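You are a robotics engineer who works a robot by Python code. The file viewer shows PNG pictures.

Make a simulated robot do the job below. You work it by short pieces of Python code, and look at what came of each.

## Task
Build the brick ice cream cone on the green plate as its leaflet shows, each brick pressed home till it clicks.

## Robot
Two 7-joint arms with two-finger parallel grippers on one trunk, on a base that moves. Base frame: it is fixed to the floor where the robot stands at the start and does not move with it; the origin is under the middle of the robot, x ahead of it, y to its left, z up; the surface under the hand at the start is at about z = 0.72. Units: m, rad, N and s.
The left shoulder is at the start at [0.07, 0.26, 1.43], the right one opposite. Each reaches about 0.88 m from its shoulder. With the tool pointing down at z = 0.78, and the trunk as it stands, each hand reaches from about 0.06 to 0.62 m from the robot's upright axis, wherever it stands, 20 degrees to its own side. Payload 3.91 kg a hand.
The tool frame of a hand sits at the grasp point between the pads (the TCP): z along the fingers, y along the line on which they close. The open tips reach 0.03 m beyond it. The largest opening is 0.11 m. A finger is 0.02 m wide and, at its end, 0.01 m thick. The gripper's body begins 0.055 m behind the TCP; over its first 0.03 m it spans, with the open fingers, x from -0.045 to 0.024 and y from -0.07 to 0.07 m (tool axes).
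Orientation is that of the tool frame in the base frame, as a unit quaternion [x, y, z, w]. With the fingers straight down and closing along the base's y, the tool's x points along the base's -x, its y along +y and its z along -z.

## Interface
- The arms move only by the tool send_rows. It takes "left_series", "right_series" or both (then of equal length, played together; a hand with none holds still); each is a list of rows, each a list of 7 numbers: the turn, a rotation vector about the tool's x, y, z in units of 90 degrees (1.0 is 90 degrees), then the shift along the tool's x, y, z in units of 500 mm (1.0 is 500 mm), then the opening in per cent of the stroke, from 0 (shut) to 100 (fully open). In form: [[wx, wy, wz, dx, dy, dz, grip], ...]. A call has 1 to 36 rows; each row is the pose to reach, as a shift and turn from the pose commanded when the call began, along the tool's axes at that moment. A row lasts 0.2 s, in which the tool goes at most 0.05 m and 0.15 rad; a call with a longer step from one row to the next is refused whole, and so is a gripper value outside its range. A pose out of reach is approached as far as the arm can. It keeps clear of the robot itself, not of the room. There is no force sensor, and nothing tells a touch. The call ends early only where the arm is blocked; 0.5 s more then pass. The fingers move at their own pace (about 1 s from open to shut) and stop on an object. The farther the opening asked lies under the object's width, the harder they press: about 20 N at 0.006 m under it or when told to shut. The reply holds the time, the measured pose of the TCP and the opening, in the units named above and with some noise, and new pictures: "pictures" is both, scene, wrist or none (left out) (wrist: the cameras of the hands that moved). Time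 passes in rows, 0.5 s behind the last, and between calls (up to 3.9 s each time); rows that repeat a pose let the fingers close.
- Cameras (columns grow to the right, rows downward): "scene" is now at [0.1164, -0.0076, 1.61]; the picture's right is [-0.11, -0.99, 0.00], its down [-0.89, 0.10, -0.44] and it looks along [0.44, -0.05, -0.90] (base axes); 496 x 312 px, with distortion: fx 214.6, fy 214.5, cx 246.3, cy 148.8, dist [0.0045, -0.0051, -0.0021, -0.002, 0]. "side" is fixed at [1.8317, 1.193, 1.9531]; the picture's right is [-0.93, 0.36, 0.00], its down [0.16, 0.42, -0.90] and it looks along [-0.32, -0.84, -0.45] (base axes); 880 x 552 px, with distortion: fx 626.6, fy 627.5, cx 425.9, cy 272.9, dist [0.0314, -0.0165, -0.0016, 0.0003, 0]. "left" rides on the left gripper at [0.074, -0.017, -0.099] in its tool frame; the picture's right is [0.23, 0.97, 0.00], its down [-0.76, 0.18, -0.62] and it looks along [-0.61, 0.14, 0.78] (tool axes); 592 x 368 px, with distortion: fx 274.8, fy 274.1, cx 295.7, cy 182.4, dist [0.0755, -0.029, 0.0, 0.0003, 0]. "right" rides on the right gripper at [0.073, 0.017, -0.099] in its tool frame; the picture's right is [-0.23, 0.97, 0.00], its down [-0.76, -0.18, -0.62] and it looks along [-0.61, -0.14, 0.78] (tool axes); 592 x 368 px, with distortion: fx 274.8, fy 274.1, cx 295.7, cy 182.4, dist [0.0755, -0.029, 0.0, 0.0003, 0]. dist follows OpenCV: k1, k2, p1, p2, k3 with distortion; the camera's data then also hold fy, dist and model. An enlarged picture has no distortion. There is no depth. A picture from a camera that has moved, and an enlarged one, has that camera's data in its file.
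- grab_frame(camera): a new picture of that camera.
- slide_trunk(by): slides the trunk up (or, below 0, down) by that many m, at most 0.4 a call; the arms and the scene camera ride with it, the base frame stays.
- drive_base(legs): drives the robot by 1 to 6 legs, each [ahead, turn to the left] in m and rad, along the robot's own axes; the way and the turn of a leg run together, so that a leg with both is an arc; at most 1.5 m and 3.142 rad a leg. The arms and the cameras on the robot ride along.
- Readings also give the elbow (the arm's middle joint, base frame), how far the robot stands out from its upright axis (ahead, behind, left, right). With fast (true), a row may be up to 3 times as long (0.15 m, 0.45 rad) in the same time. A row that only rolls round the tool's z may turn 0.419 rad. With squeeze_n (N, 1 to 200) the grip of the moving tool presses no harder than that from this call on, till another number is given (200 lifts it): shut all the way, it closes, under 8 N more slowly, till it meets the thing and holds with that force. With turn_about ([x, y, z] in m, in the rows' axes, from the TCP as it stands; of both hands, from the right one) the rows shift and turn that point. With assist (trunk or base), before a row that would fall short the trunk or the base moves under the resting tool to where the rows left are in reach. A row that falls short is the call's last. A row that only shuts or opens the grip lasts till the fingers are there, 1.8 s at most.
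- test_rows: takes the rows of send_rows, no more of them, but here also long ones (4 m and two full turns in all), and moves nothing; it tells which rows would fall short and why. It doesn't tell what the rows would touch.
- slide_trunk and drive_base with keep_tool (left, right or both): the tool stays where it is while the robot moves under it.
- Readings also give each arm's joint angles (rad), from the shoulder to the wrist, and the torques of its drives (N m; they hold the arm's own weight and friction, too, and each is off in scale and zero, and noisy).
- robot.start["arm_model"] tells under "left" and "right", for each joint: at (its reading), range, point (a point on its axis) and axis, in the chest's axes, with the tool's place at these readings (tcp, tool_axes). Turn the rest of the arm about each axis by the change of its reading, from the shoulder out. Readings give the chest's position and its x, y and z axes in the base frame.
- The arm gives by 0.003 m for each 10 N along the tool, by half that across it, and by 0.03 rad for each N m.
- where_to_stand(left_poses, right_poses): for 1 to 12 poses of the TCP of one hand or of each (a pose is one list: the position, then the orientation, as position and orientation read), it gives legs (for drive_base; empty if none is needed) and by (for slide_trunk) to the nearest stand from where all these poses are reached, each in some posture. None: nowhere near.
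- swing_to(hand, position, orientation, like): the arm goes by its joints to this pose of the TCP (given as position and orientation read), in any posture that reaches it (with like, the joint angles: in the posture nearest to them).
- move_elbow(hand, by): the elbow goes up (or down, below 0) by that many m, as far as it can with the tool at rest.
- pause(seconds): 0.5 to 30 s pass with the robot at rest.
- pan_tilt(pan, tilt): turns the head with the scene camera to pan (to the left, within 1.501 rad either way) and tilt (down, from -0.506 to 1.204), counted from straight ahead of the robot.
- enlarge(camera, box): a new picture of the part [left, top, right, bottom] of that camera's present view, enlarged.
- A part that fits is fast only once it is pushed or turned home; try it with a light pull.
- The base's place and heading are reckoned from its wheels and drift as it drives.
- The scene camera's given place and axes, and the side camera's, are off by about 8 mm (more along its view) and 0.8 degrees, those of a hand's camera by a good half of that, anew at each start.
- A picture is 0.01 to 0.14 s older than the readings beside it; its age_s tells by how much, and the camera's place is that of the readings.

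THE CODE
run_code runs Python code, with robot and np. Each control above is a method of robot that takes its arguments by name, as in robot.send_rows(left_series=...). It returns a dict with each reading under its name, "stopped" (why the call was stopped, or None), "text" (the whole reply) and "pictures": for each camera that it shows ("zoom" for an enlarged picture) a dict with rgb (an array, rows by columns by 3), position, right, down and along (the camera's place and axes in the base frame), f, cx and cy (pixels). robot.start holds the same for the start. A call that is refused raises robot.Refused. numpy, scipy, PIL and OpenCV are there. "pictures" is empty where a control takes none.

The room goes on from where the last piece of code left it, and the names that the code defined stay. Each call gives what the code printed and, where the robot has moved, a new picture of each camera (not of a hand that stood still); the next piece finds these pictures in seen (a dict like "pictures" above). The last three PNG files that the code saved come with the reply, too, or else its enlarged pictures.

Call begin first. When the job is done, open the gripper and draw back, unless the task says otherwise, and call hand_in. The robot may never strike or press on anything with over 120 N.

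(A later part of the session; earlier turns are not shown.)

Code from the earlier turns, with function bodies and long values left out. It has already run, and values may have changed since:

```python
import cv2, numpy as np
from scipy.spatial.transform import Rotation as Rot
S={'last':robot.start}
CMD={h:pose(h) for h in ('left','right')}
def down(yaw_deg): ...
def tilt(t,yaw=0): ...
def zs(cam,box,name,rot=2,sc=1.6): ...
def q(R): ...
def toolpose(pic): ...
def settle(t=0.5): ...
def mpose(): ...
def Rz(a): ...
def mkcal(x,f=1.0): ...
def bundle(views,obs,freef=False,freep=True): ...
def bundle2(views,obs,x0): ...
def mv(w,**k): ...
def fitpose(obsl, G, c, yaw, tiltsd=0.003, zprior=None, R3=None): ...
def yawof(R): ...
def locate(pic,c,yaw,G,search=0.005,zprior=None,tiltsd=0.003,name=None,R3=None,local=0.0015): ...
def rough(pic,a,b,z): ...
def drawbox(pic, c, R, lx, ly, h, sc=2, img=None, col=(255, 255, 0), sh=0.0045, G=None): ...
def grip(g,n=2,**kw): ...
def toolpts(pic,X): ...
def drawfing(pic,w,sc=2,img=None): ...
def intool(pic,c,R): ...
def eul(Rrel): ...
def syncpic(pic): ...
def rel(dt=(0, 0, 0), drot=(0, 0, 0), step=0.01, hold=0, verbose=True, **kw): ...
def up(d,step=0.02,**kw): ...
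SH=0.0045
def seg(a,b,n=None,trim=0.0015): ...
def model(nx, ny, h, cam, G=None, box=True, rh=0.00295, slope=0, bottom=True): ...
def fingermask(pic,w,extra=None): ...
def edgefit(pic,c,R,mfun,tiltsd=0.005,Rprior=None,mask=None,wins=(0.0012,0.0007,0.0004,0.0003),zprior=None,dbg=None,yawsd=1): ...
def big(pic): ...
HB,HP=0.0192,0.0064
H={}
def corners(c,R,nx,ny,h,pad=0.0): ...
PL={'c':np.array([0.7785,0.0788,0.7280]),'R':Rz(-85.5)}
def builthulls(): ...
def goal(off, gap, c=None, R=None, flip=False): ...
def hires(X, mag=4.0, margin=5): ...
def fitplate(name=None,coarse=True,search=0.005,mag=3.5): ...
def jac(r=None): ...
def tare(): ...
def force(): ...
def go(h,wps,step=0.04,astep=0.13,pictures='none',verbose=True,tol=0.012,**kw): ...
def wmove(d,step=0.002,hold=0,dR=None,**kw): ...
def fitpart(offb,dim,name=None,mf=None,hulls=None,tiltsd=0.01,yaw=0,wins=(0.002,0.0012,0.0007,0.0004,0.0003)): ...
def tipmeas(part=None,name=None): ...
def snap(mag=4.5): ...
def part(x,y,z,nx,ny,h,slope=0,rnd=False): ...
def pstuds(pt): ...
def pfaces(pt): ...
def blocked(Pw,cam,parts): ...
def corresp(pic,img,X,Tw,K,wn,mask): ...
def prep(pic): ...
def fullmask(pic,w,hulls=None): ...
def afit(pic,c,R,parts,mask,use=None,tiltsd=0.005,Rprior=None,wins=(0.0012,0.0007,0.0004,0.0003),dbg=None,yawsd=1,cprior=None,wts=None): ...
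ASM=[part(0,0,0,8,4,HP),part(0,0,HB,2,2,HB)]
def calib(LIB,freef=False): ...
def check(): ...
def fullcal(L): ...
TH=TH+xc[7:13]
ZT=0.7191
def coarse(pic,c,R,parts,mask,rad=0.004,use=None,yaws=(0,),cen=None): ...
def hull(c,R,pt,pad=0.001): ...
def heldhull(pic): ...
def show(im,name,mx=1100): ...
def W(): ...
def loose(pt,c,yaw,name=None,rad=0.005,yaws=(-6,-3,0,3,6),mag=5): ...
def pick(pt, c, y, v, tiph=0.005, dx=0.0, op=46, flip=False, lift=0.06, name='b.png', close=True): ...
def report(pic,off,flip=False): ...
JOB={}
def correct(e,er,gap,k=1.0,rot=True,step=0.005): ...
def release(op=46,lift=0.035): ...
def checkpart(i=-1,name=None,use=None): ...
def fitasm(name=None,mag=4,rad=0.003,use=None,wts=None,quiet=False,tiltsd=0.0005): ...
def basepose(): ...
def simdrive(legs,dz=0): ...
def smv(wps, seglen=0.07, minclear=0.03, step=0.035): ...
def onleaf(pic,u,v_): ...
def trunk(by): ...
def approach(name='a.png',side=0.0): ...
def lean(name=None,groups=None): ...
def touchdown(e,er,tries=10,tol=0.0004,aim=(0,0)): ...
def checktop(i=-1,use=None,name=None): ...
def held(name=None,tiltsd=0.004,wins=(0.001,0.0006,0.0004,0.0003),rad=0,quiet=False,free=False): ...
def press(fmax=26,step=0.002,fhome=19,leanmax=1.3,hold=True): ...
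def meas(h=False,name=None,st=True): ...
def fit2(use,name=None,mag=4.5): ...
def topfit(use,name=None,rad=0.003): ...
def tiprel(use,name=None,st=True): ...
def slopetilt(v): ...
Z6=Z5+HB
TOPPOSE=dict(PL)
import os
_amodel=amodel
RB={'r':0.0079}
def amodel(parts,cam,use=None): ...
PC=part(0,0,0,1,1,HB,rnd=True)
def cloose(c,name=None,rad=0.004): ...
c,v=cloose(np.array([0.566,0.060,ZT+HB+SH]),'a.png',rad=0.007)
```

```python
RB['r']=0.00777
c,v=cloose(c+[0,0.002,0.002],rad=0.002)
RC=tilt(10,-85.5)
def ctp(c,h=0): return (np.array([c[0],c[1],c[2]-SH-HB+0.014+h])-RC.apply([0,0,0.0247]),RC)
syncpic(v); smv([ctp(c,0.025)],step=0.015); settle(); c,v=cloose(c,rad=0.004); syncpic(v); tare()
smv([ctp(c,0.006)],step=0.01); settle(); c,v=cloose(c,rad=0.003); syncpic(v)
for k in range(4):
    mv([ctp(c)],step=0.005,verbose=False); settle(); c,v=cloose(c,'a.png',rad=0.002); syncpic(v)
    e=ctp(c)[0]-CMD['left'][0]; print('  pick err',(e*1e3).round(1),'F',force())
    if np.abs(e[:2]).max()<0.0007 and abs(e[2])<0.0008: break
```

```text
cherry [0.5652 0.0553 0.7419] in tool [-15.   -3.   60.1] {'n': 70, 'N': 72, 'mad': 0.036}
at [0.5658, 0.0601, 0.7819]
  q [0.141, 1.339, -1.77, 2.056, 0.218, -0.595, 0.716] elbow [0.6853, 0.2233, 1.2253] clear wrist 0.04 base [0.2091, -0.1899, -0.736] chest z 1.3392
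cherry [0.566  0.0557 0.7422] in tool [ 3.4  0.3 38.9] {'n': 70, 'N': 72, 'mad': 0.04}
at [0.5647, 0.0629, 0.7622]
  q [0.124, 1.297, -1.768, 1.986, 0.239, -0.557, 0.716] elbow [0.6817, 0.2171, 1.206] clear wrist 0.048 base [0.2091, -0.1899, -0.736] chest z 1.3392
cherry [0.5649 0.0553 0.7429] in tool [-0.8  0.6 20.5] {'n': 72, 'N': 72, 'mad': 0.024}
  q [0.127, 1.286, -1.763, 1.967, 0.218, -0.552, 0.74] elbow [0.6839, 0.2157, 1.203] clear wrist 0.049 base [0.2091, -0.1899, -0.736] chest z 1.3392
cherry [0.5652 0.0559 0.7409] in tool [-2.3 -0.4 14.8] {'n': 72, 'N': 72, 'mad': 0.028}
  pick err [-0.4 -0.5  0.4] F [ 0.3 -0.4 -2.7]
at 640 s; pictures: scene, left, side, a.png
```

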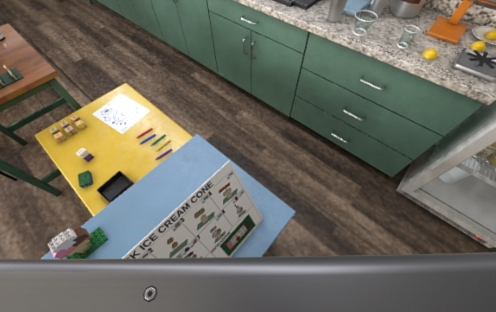

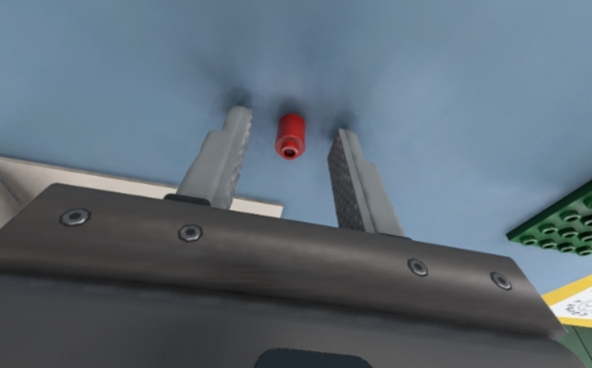

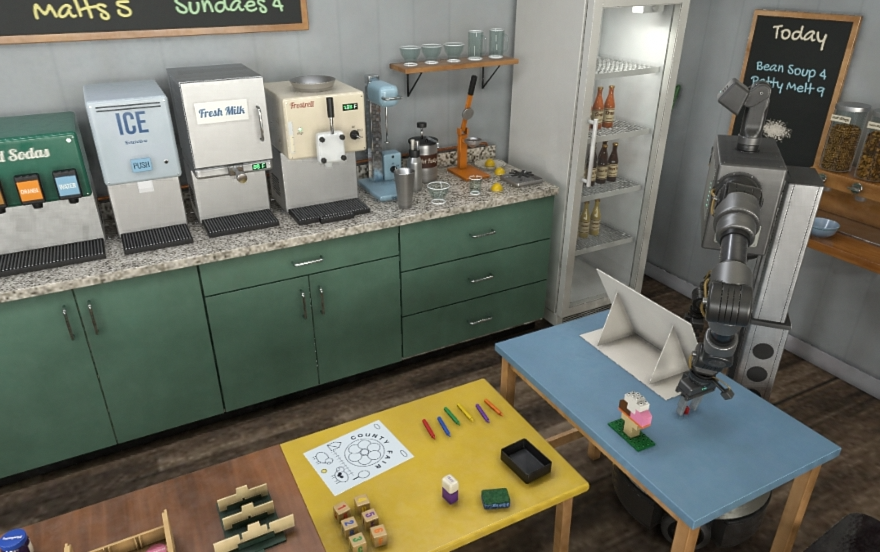

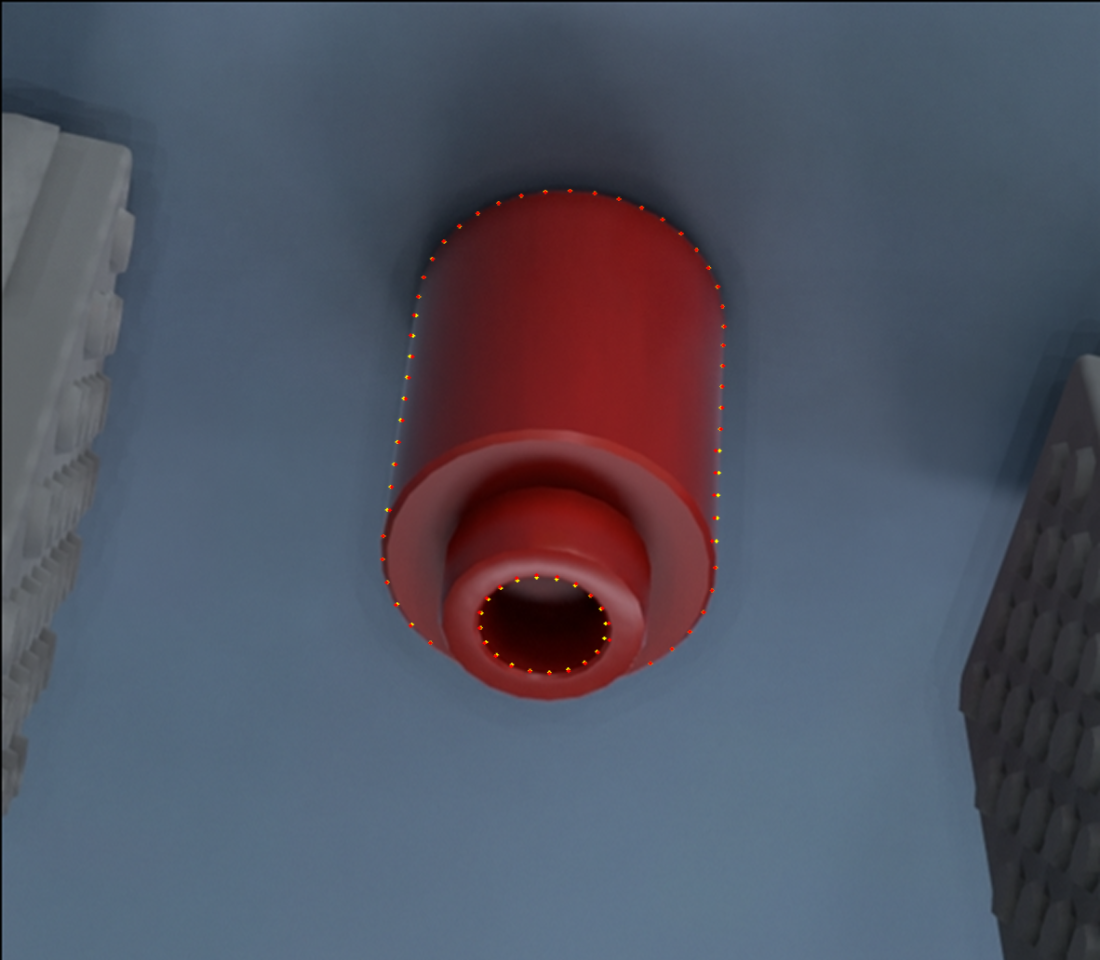

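```python
ts=[];Rs=[]
for k in range(3):
    settle(); c,v=cloose(c,rad=0.0015); t,Rr=intool(v,c,Rz(-85.5)); ts.append(t); Rs.append(Rr)
t=np.mean(ts,0); Rr=Rot.from_matrix(np.array(Rs)).mean().as_matrix(); t[1]=0
H.clear(); H.update(pt=PC,t=t,R=Rr,R0=Rr.copy())
grip(22); grip(16.5); grip(0); print(W())
wmove([0,0,0.01],step=0.004); wmove([0.005,0.025,0.025],step=0.01); settle()
def cheld(name=None,rad=0,tiltsd=0.01):
    p,R_=mpose(); v=hires(hull(p+R_.apply(H['t']),R_.as_matrix()@H['R'],PC,0.006),5.9,3)
    p,Rt=toolpose(v); H.setdefault('z0',H['t'][2]); c=p+Rt@H['t']; R=Rt@H['R']; im=big(v) if name else None; mk=fullmask(v,W())
    if rad: c,R=coarse(v,c,R,[PC],mk,rad)
    cp=p+Rt@np.array([H['t'][0],H['t'][1],H['z0']])
    c,R=afit(v,c,R,[PC],mk,dbg=im,tiltsd=tiltsd,yawsd=0.001,Rprior=Rt@H['R0'],wins=(0.001,0.0006,0.0004,0.0003),cprior=(cp,np.array([1,1,0.00012])))
    H['t'],H['R']=intool(v,c,R)
    print('held',(H['t']*1e3).round(2),np.degrees(Rot.from_matrix(H['R']@H['R0'].T).as_rotvec()).round(2),S['fit'])
    if name: show(im,name)
    return v
cheld('b.png',rad=0.0015); print(W())
```

```text
cherry [0.5652 0.0557 0.7409] in tool [-2.4 -0.4 15. ] {'n': 70, 'N': 72, 'mad': 0.033}
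cherry [0.5652 0.0558 0.7408] in tool [-2.4 -0.3 15. ] {'n': 72, 'N': 72, 'mad': 0.03}
cherry [0.5652 0.0557 0.7408] in tool [-2.4 -0.3 15. ] {'n': 71, 'N': 72, 'mad': 0.035}
grip 22 width 0.0241 None
grip 16.5 width 0.0179 None
grip 0 width 0.0145 None
0.0145
held [-2.94  0.32 15.06] [ 0.1   0.27 -0.02] {'n': 39, 'N': 72, 'mad': 0.027}
0.0145
at 647 s; pictures: scene, left, side, b.png
```

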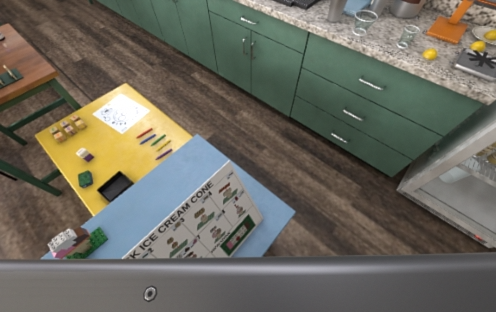

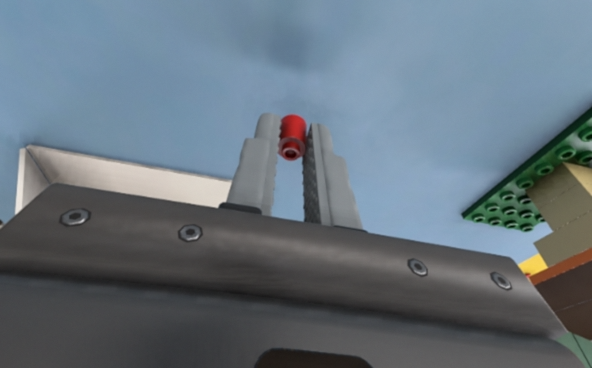

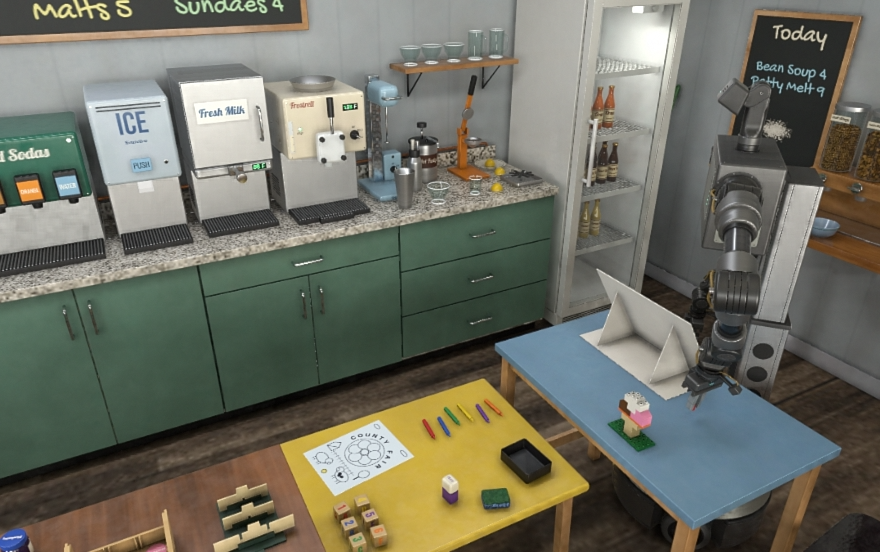

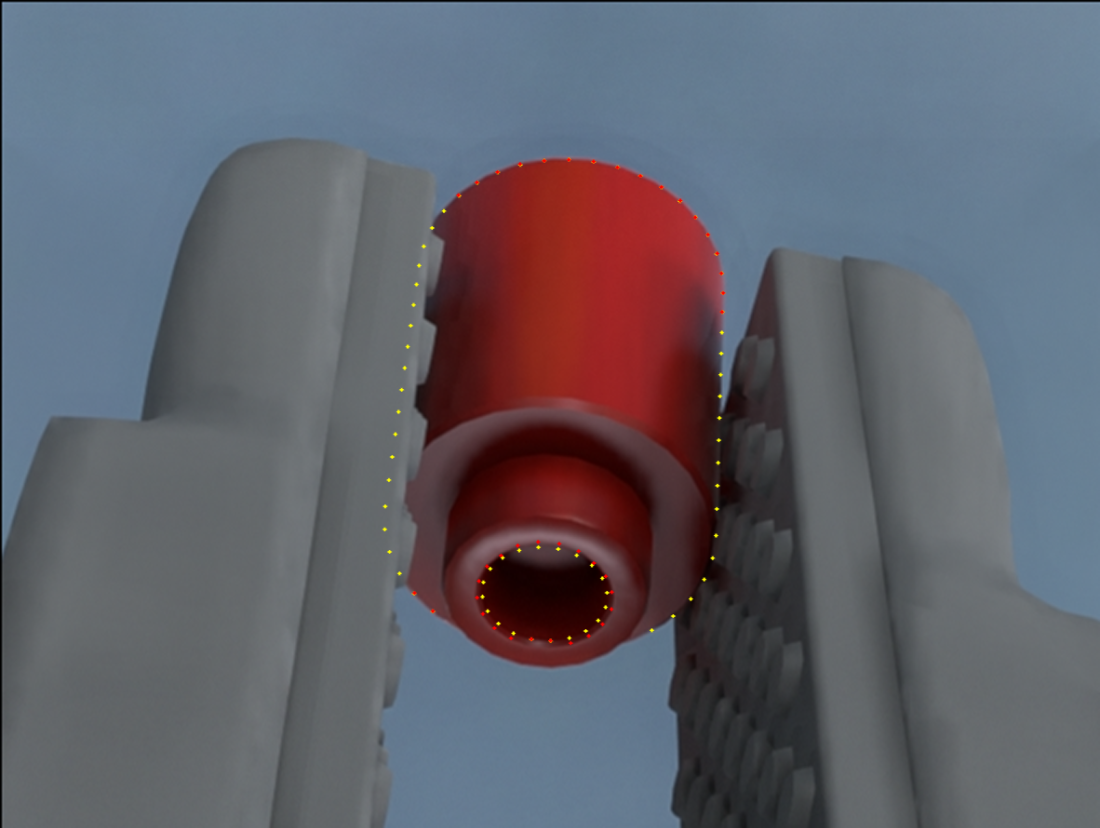

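```python
RB['r']=0.0077; H['z0']=0.0141; H['t']=np.array([-0.00228,0.00017,0.0141]); cheld()
JOB.update(off=(-0.008,-0.008,Z6+2*HB+HP),use=[10,11],flip=False,dz=0.0005,lean=np.radians([0.4,0.35,0]))
PL.update(TOPPOSE)
pg,Rg=goal(JOB['off'],0.035); print(pg, Rg.as_euler('zyx',degrees=True))
smv([((0.60,0.13,0.83),RC),((0.66,0.13,0.935),RC),(pg,Rg)])
settle(); tare(); cheld(); v,e,er=meas(False,'a.png')
```

```text
held [-2.38  0.22 14.11] [ 0.08  0.02 -0.01] {'n': 39, 'N': 72, 'mad': 0.018}
[0.77004066 0.08894628 0.92627426] [-94.51752537   0.93573271 170.35779505]
at [0.5996, 0.1274, 0.8331]
  q [0.091, 1.562, -1.765, 2.066, 0.243, -0.377, 0.698] elbow [0.6884, 0.2409, 1.3033] clear wrist 0.107 base [0.2091, -0.1899, -0.736] chest z 1.3391
at [0.6626, 0.13, 0.9386]
  q [0.202, 1.888, -1.6, 2.211, -0.052, -0.209, 0.822] elbow [0.6686, 0.244, 1.4251] clear palm 0.115 base [0.2091, -0.1899, -0.736] chest z 1.338
at [0.7699, 0.0891, 0.9303]
  q [0.269, 1.77, -1.223, 1.986, -0.473, -0.058, 0.979] elbow [0.6852, 0.2386, 1.3895] clear palm 0.157 base [0.2091, -0.1899, -0.736] chest z 1.338
held [-2.35  0.22 14.09] [ 0.08  0.05 -0.01] {'n': 39, 'N': 72, 'mad': 0.042}
seat err mm [ 0.68 -0.69 38.41] deg [-0.21  0.13 -0.19] F [ 0.1 -0.2 -0.2] | plate [0.7799 0.078  0.7295] -85.7 162 0.056 top vs plate [ 0.86 -0.26  0.6 ] 249 0.039
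at 652 s; pictures: scene, left, side, a.png
```

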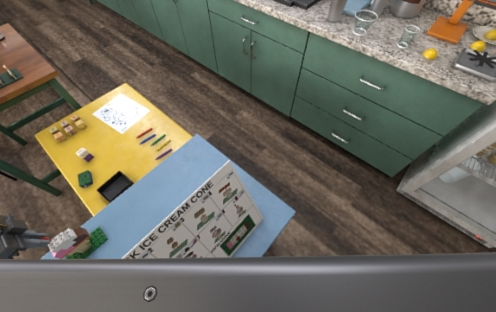

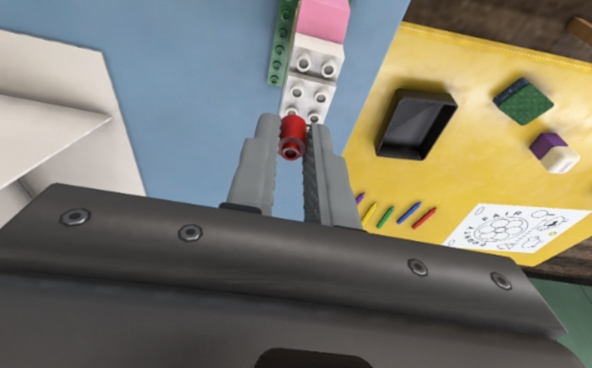

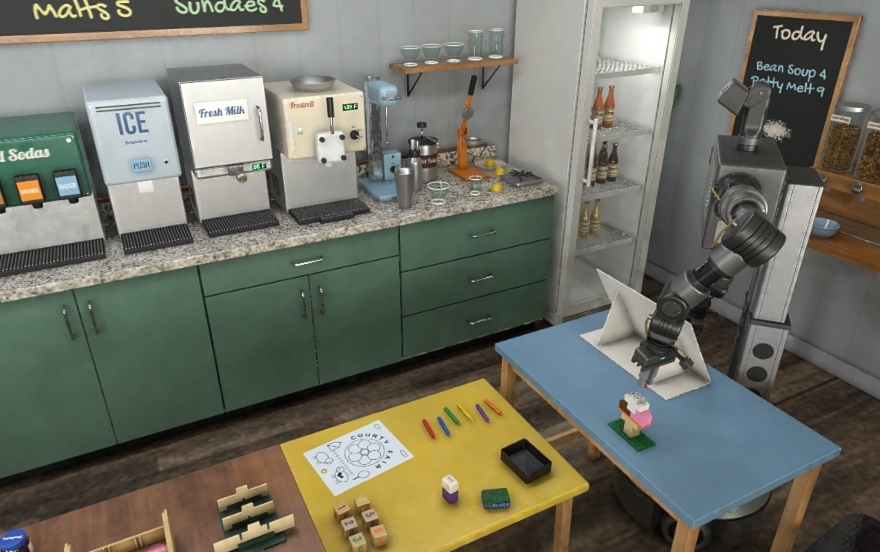

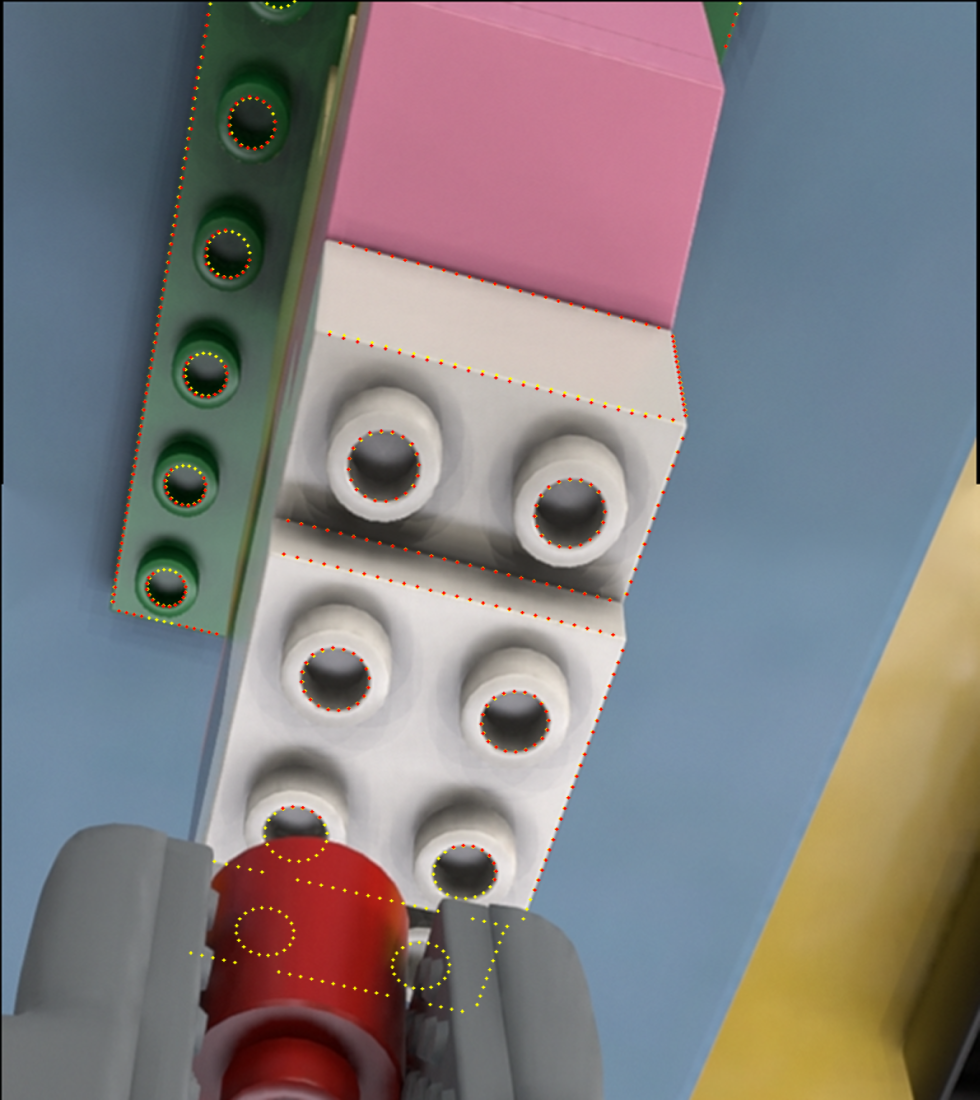

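```python
_held=held; held=lambda *a,**k: cheld(*a[:1])
def cmp():
    sv=dict(PL); v=topfit([10,11],rad=0.001); e2,er2=report(v,JOB['off']); print('   topfit',(e2*1e3).round(2),er2.round(2),S['fit']); PL.update(sv)
syncpic(v); correct(e,er,0.022,step=0.008); v,e,er=meas(); cmp()
correct(e,er,0.0115,step=0.005); v,e,er=meas(); cmp()
correct(e,er,0.007); v,e,er=meas(True,'a.png'); cmp(); tare()
zs('side',[610,375,680,419],'b.png',0,2)
```

```text
seat err mm [ 0.33 -0.31 21.24] deg [0.21 0.05 0.11] F [-0.2 -0.2 -0.3] | plate [0.7789 0.0776 0.7289] -85.7 191 0.059 top vs plate [ 0.95 -0.3   0.59] 223 0.041
   topfit [ 0.58 -0.32 20.87] [0.4  0.2  0.15] {'n': 223, 'N': 363, 'mad': 0.035}
seat err mm [ 0.5   0.67 11.19] deg [ 0.26 -0.01  0.1 ] F [-0.1 -0.2  1.1] | plate [0.78   0.0765 0.7293] -85.8 208 0.077 top vs plate [ 0.72 -0.37  0.47] 189 0.033
   topfit [ 0.68  0.68 10.91] [0.47 0.14 0.18] {'n': 189, 'N': 360, 'mad': 0.042}
held [-2.36  0.18 14.1 ] [ 0.07  0.08 -0.01] {'n': 39, 'N': 72, 'mad': 0.041}
seat err mm [-0.18 -1.    6.56] deg [-0.09  0.09  0.14] F [-0.2 -0.3  0.2] | plate [0.78   0.0776 0.7303] -85.9 225 0.059 top vs plate [ 0.88 -0.63  0.53] 181 0.041
   topfit [ 0.04 -0.97  6.21] [0.11 0.25 0.2 ] {'n': 181, 'N': 359, 'mad': 0.039}
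at 656 s; pictures: scene, left, side, a.png, b.png
```

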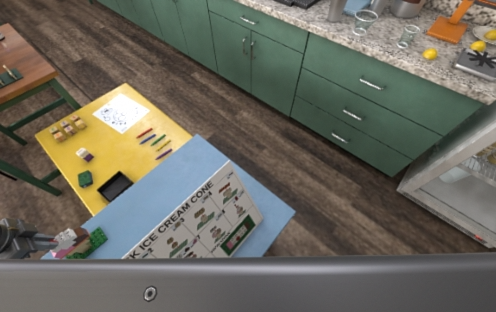

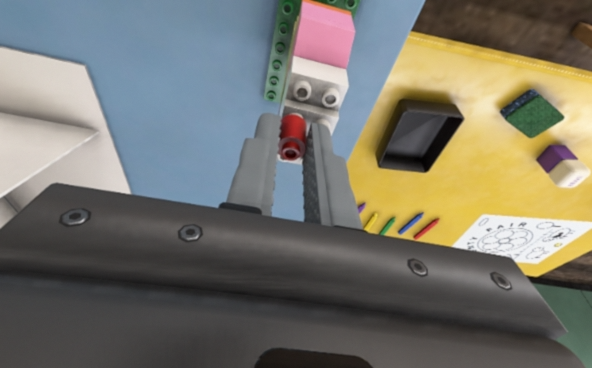

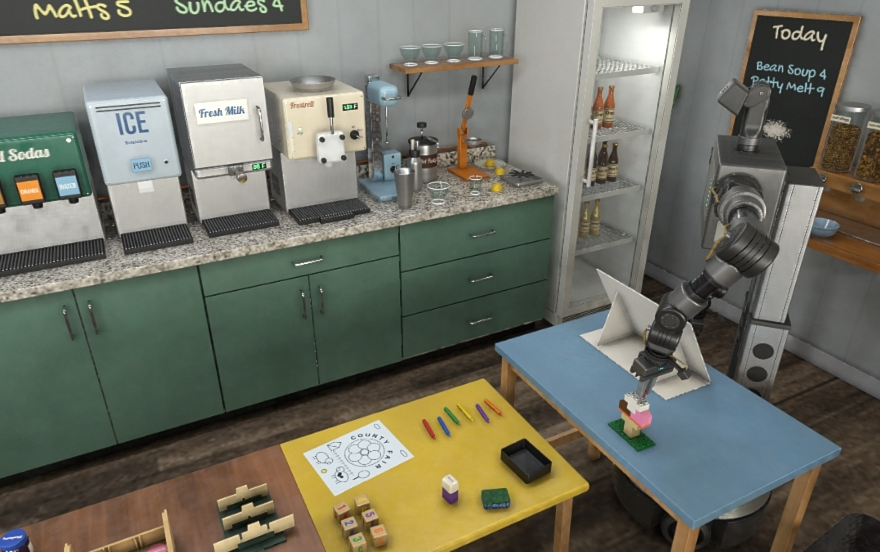

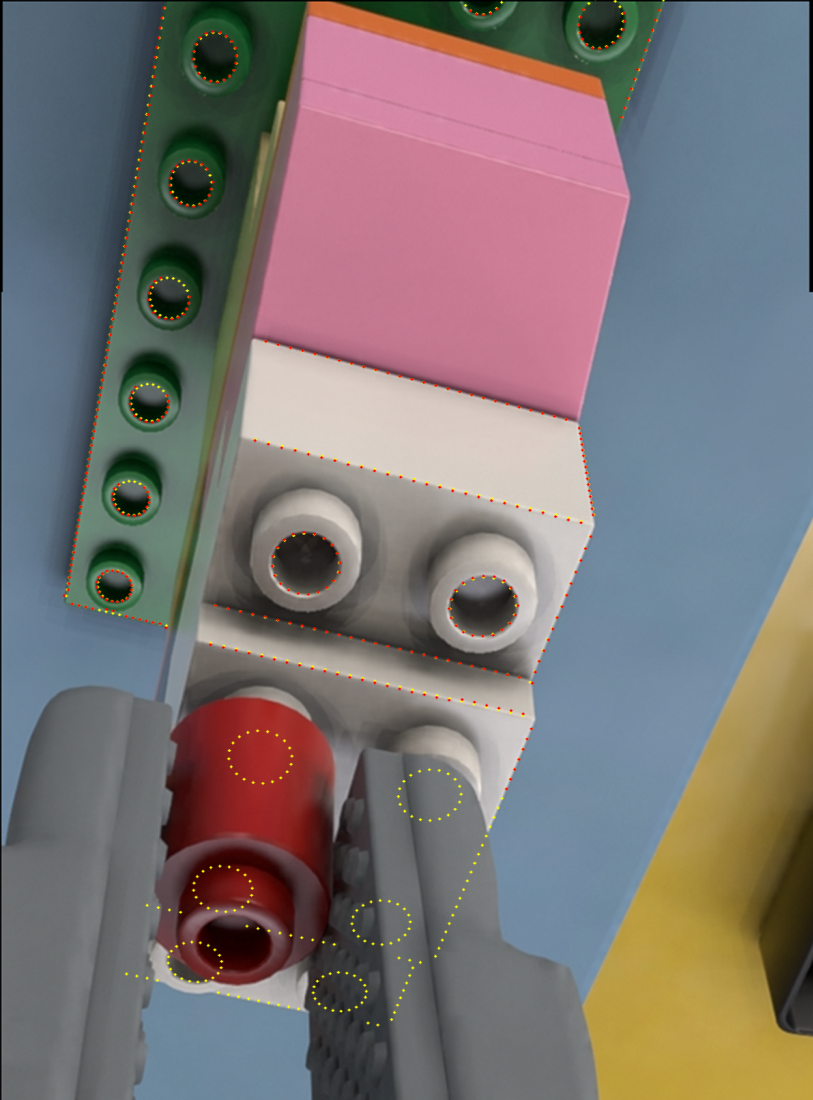

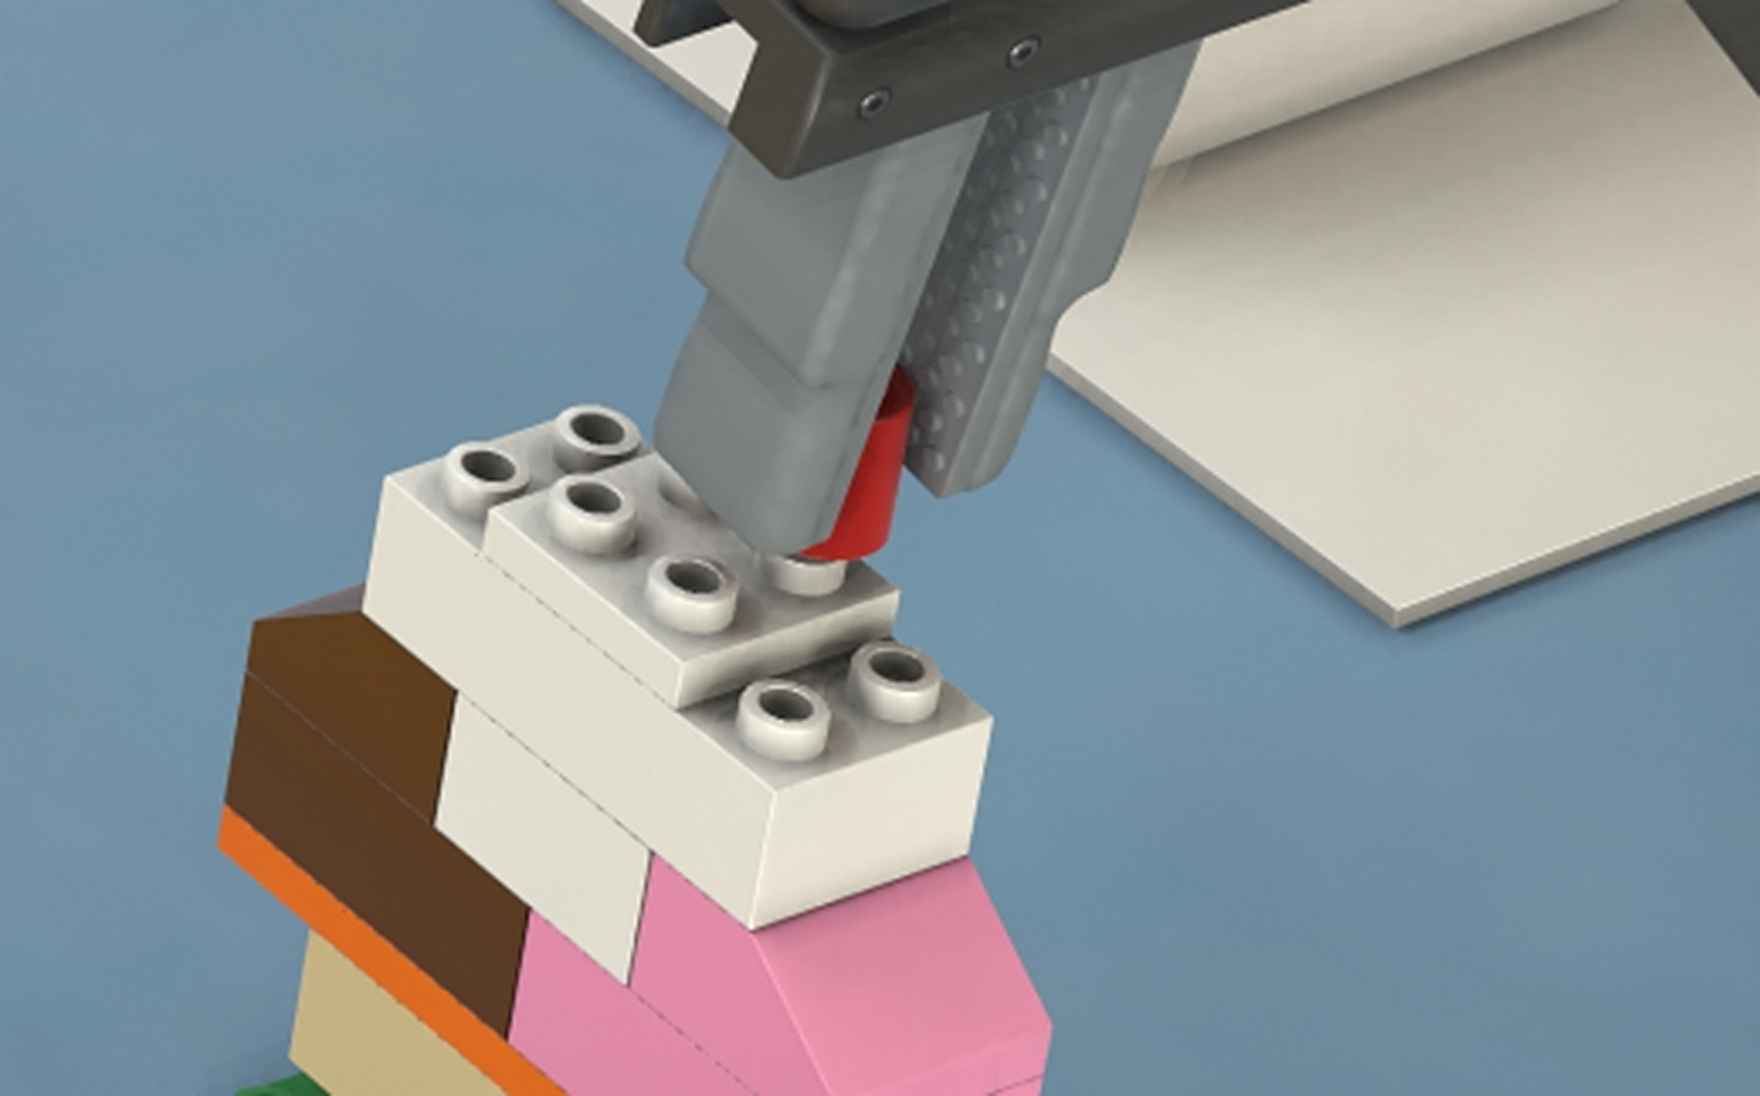

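```python
correct(e,er,0.006,k=0.8,rot=False,step=0.002); v,e,er=meas(); tare()
ok,e,er=touchdown(e,er); print(ok); cmp()
zs('side',[620,385,665,413],'b.png',0,1.3)
```

```text
seat err mm [ 0.3  -0.24  6.23] deg [-0.11  0.1   0.15] F [ 0.3  0.2 -1.8] | plate [0.78   0.0784 0.7287] -85.8 220 0.059 top vs plate [ 0.93 -0.57  0.54] 181 0.038
seat err mm [0.23 0.   3.52] deg [-0.17  0.11 -0.08] F [-0.3  0.1  2.5] | plate [0.7798 0.0782 0.7292] -85.5 227 0.069 top vs plate [ 0.73 -0.37  0.47] 179 0.04
seat err mm [0.29 0.02 2.68] deg [-0.2   0.09 -0.09] F [-0.1  0.1 -1.2] | plate [0.7793 0.0778 0.7299] -85.5 228 0.059 top vs plate [ 0.68 -0.36  0.45] 178 0.041
True
   topfit [ 0.37 -0.    2.54] [ 0.05  0.23 -0.02] {'n': 179, 'N': 357, 'mad': 0.042}
at 660 s; pictures: scene, left, side, b.png
```

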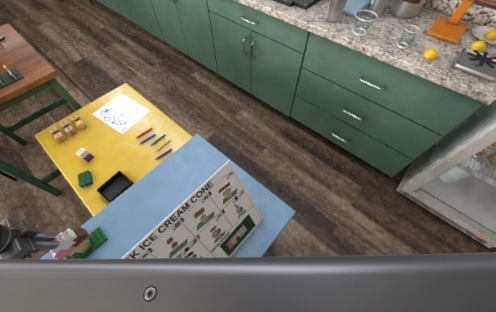

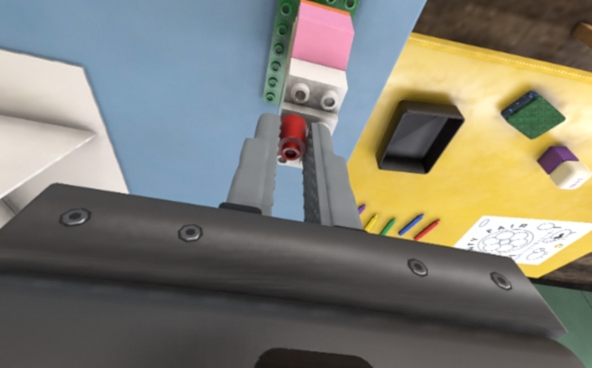

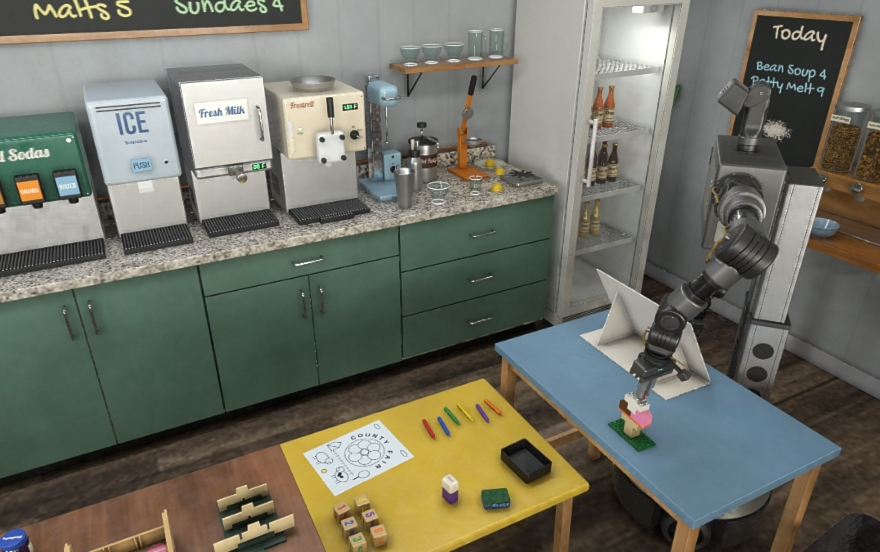

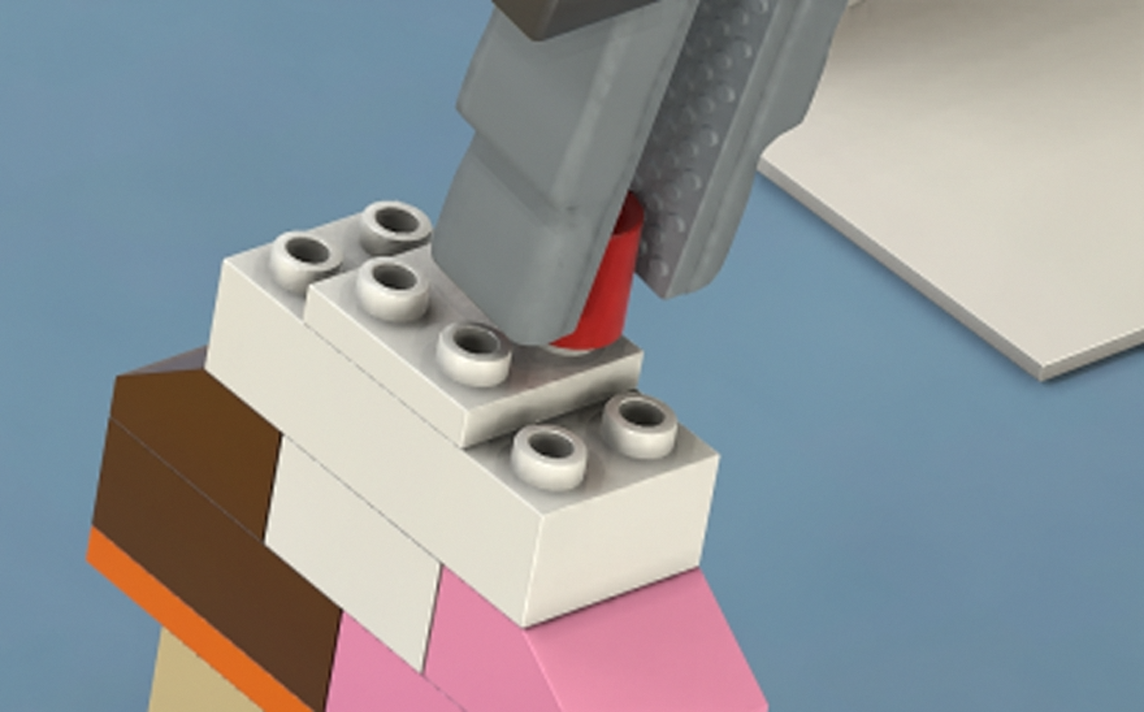

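```python
e,er=press(fmax=13,fhome=9,step=0.0012); v,e,er=meas(True,'a.png'); cmp()
zs('side',[620,385,665,413],'b.png',0,1.3)
```

```text
seat err mm [0.27 0.08 1.37] deg [-0.12  0.16 -0.09] F [-0.6  1.3 -2.1] | plate [0.7798 0.0788 0.7295] -85.6 232 0.057 top vs plate [0.77 0.08 0.4 ] 170 0.041
seat err mm [0.25 0.04 1.34] deg [-0.24  0.1  -0.07] F [-0.3  0.5 -2. ] | plate [0.7795 0.079  0.7308] -85.6 228 0.071 top vs plate [ 0.68 -0.28  0.42] 165 0.043
seat err mm [ 0.28 -0.   -0.24] deg [-0.05  0.18 -0.03] F [-0.1  0.2 -2.3] | plate [0.78   0.0782 0.73  ] -85.7 236 0.063 top vs plate [ 0.85 -0.56  0.61] 177 0.043
seat err mm [ 0.27  0.04 -0.26] deg [-0.07  0.15 -0.08] F [-1.3  2.  -6. ] | plate [0.78   0.0781 0.73  ] -85.6 236 0.063 top vs plate [ 0.64 -0.2   0.58] 177 0.042
seat err mm [ 0.29  0.03 -0.32] deg [ 0.07  0.16 -0.05] F [ 0.1  1.  -8.4] | plate [0.78   0.0781 0.7301] -85.7 236 0.07 top vs plate [ 0.7  -0.27  0.57] 177 0.042
seat err mm [ 0.26  0.03 -0.28] deg [ 0.09  0.16 -0.05] F [  0.6   1.2 -11.7] | plate [0.7801 0.0781 0.73  ] -85.7 235 0.06 top vs plate [ 0.71 -0.28  0.6 ] 177 0.042
held [-2.36  0.17 14.09] [-0.04  0.21  0.01] {'n': 37, 'N': 72, 'mad': 0.043}
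seat err mm [ 0.21  0.06 -0.3 ] deg [ 0.2   0.29 -0.06] F [  0.6   1.1 -11.8] | plate [0.7801 0.0782 0.73  ] -85.6 233 0.069 top vs plate [ 0.71 -0.28  0.59] 177 0.043
   topfit [ 0.32  0.1  -0.49] [0.43 0.4  0.03] {'n': 177, 'N': 356, 'mad': 0.03}
at 666 s; pictures: scene, left, side, a.png, b.png
```

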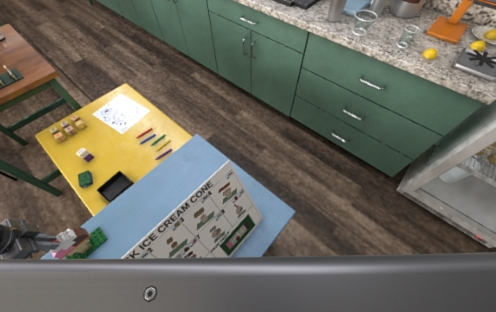

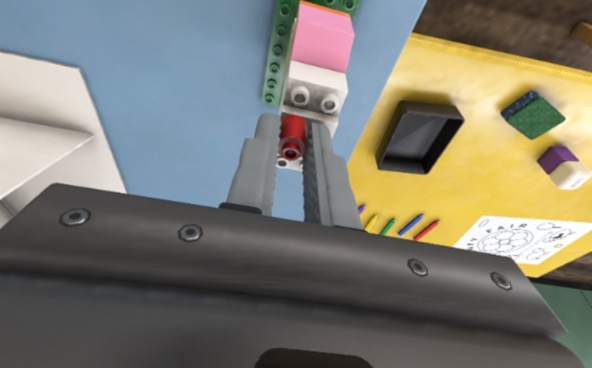

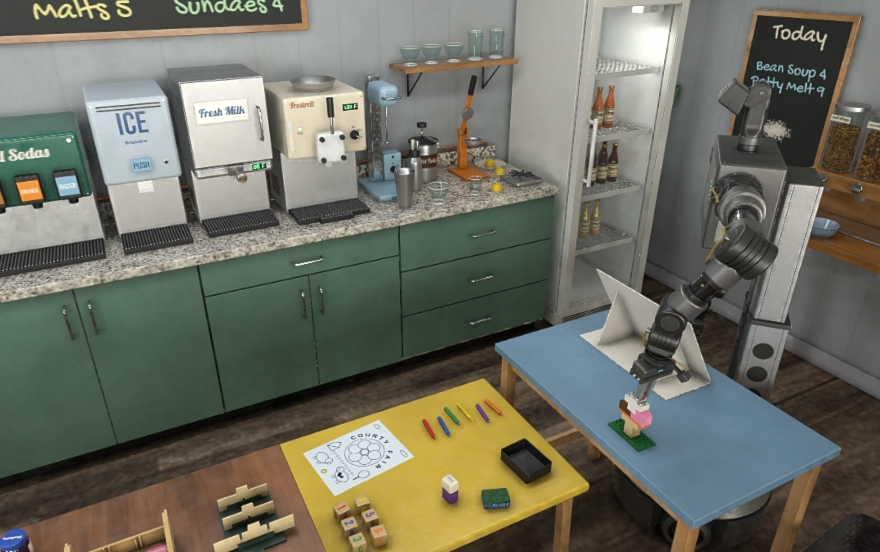

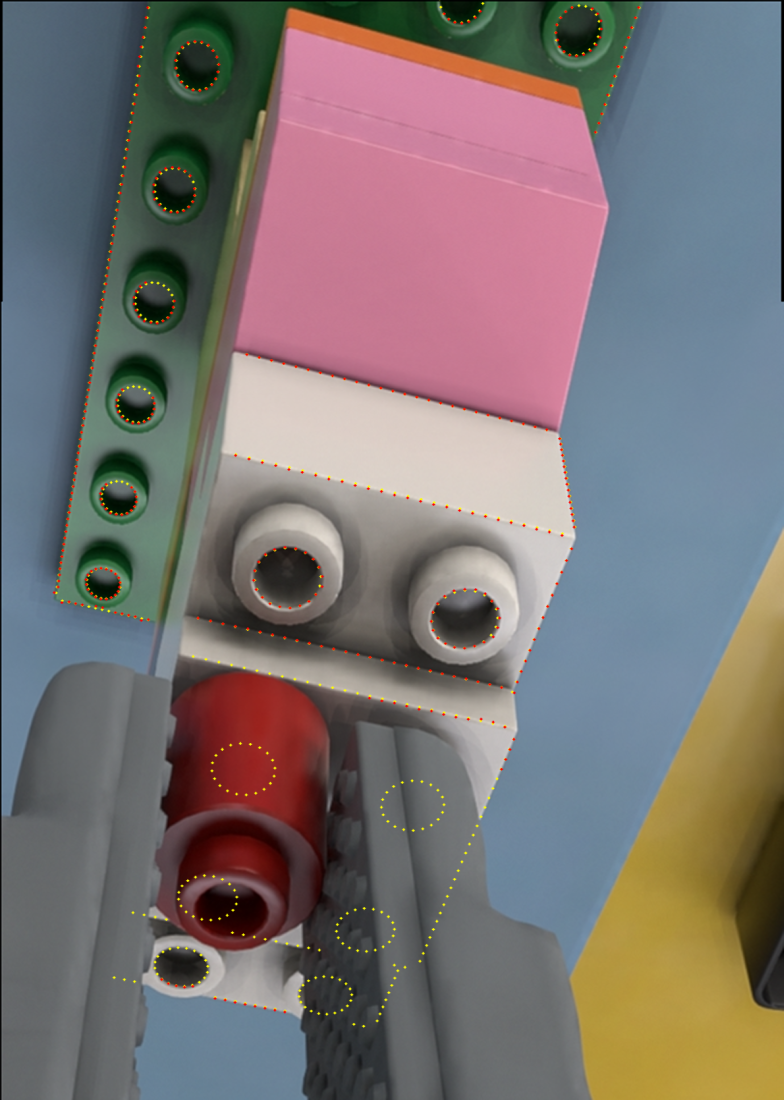

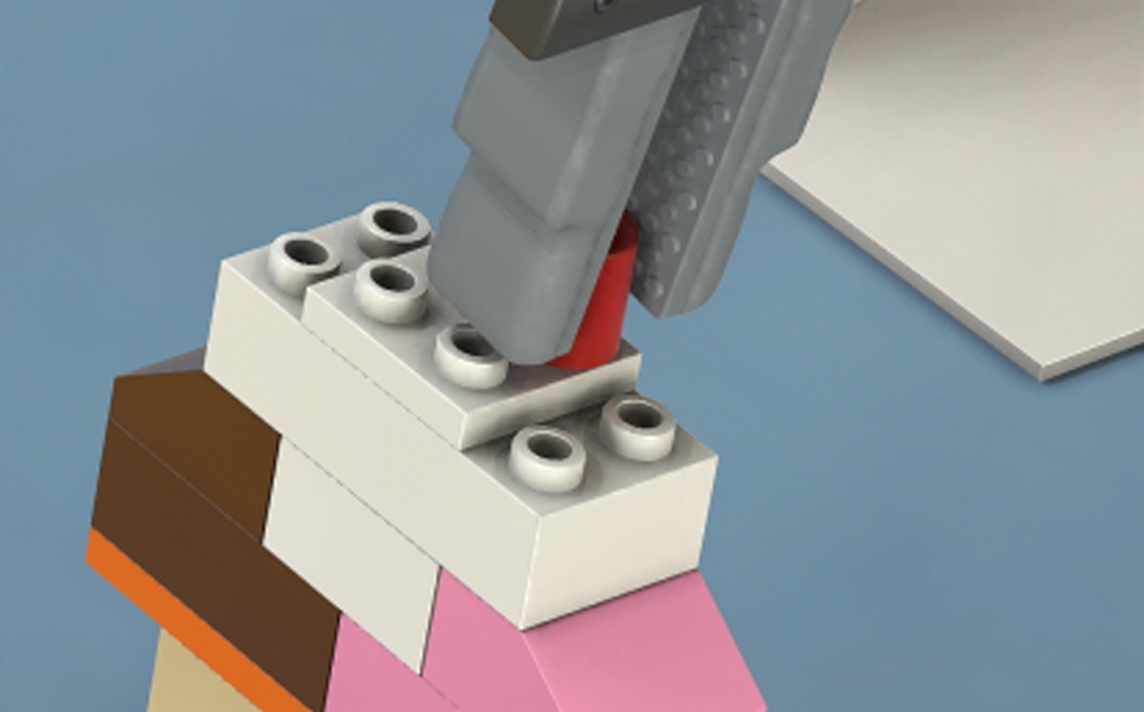

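```python
wmove([0,0,0.0025],step=0.002); settle(); print(force())
grip(32); ASM.append(dict(PC,o=np.array(JOB['off'],float))); H.clear()
wmove([0,0,0.02],step=0.006); wmove([0,0,0.04],step=0.02); print(CMD['left'][0])
smv([((0.69,0.10,0.955),down(-40)),((0.68,0.08,0.885),tilt(26,4))])
grip(90)
v=lean('a.png',groups=[[3],[5,6],[7,8,9],[10],[11],[12]])
zs('side',[600,375,680,455],'b.png',0,2)
```

```text
[ 0.6  0.2 -5.4]
grip 32 width 0.0356 None
[0.77135273 0.09021849 0.94971259]
at [0.6868, 0.0964, 0.9562]
  q [0.234, 1.836, -1.239, 2.295, -0.595, -0.363, 1.937] elbow [0.681, 0.2371, 1.4069] clear palm 0.095 base [0.2091, -0.1899, -0.736] chest z 1.3377
at [0.681, 0.0784, 0.8841]
  q [0.099, 1.513, -1.695, 2.295, 0.675, -1.023, 1.845] elbow [0.6872, 0.2372, 1.2891] clear wrist 0.048 base [0.2091, -0.1899, -0.736] chest z 1.3378
grip 90 width 0.0987 None
plate [0.7808 0.0777 0.7312] -85.68 [0.05 0.24] {'n': 695, 'N': 695, 'mad': 0.05}
[3] off mm [0.06 0.29 0.09] deg [-0.55  0.02 -0.03] {'n': 134, 'N': 138, 'mad': 0.057}
[5, 6] off mm [0.15 0.32 0.15] deg [-1.31 -0.   -0.25] {'n': 208, 'N': 208, 'mad': 0.043}
[7, 8, 9] off mm [0.27 0.12 0.32] deg [0.11 0.3  0.09] {'n': 266, 'N': 268, 'mad': 0.041}
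[10] off mm [0.3  0.09 0.24] deg [0.04 0.21 0.01] {'n': 272, 'N': 273, 'mad': 0.032}
[11] off mm [ 0.29 -0.18  0.23] deg [ 0.5  -0.35 -0.07] {'n': 118, 'N': 124, 'mad': 0.048}
[12] off mm [ 0.3  -0.01  0.19] deg [ 0.45 -0.11  0.  ] {'n': 37, 'N': 72, 'mad': 0.083}
at 677 s; pictures: scene, left, side, a.png, b.png
```

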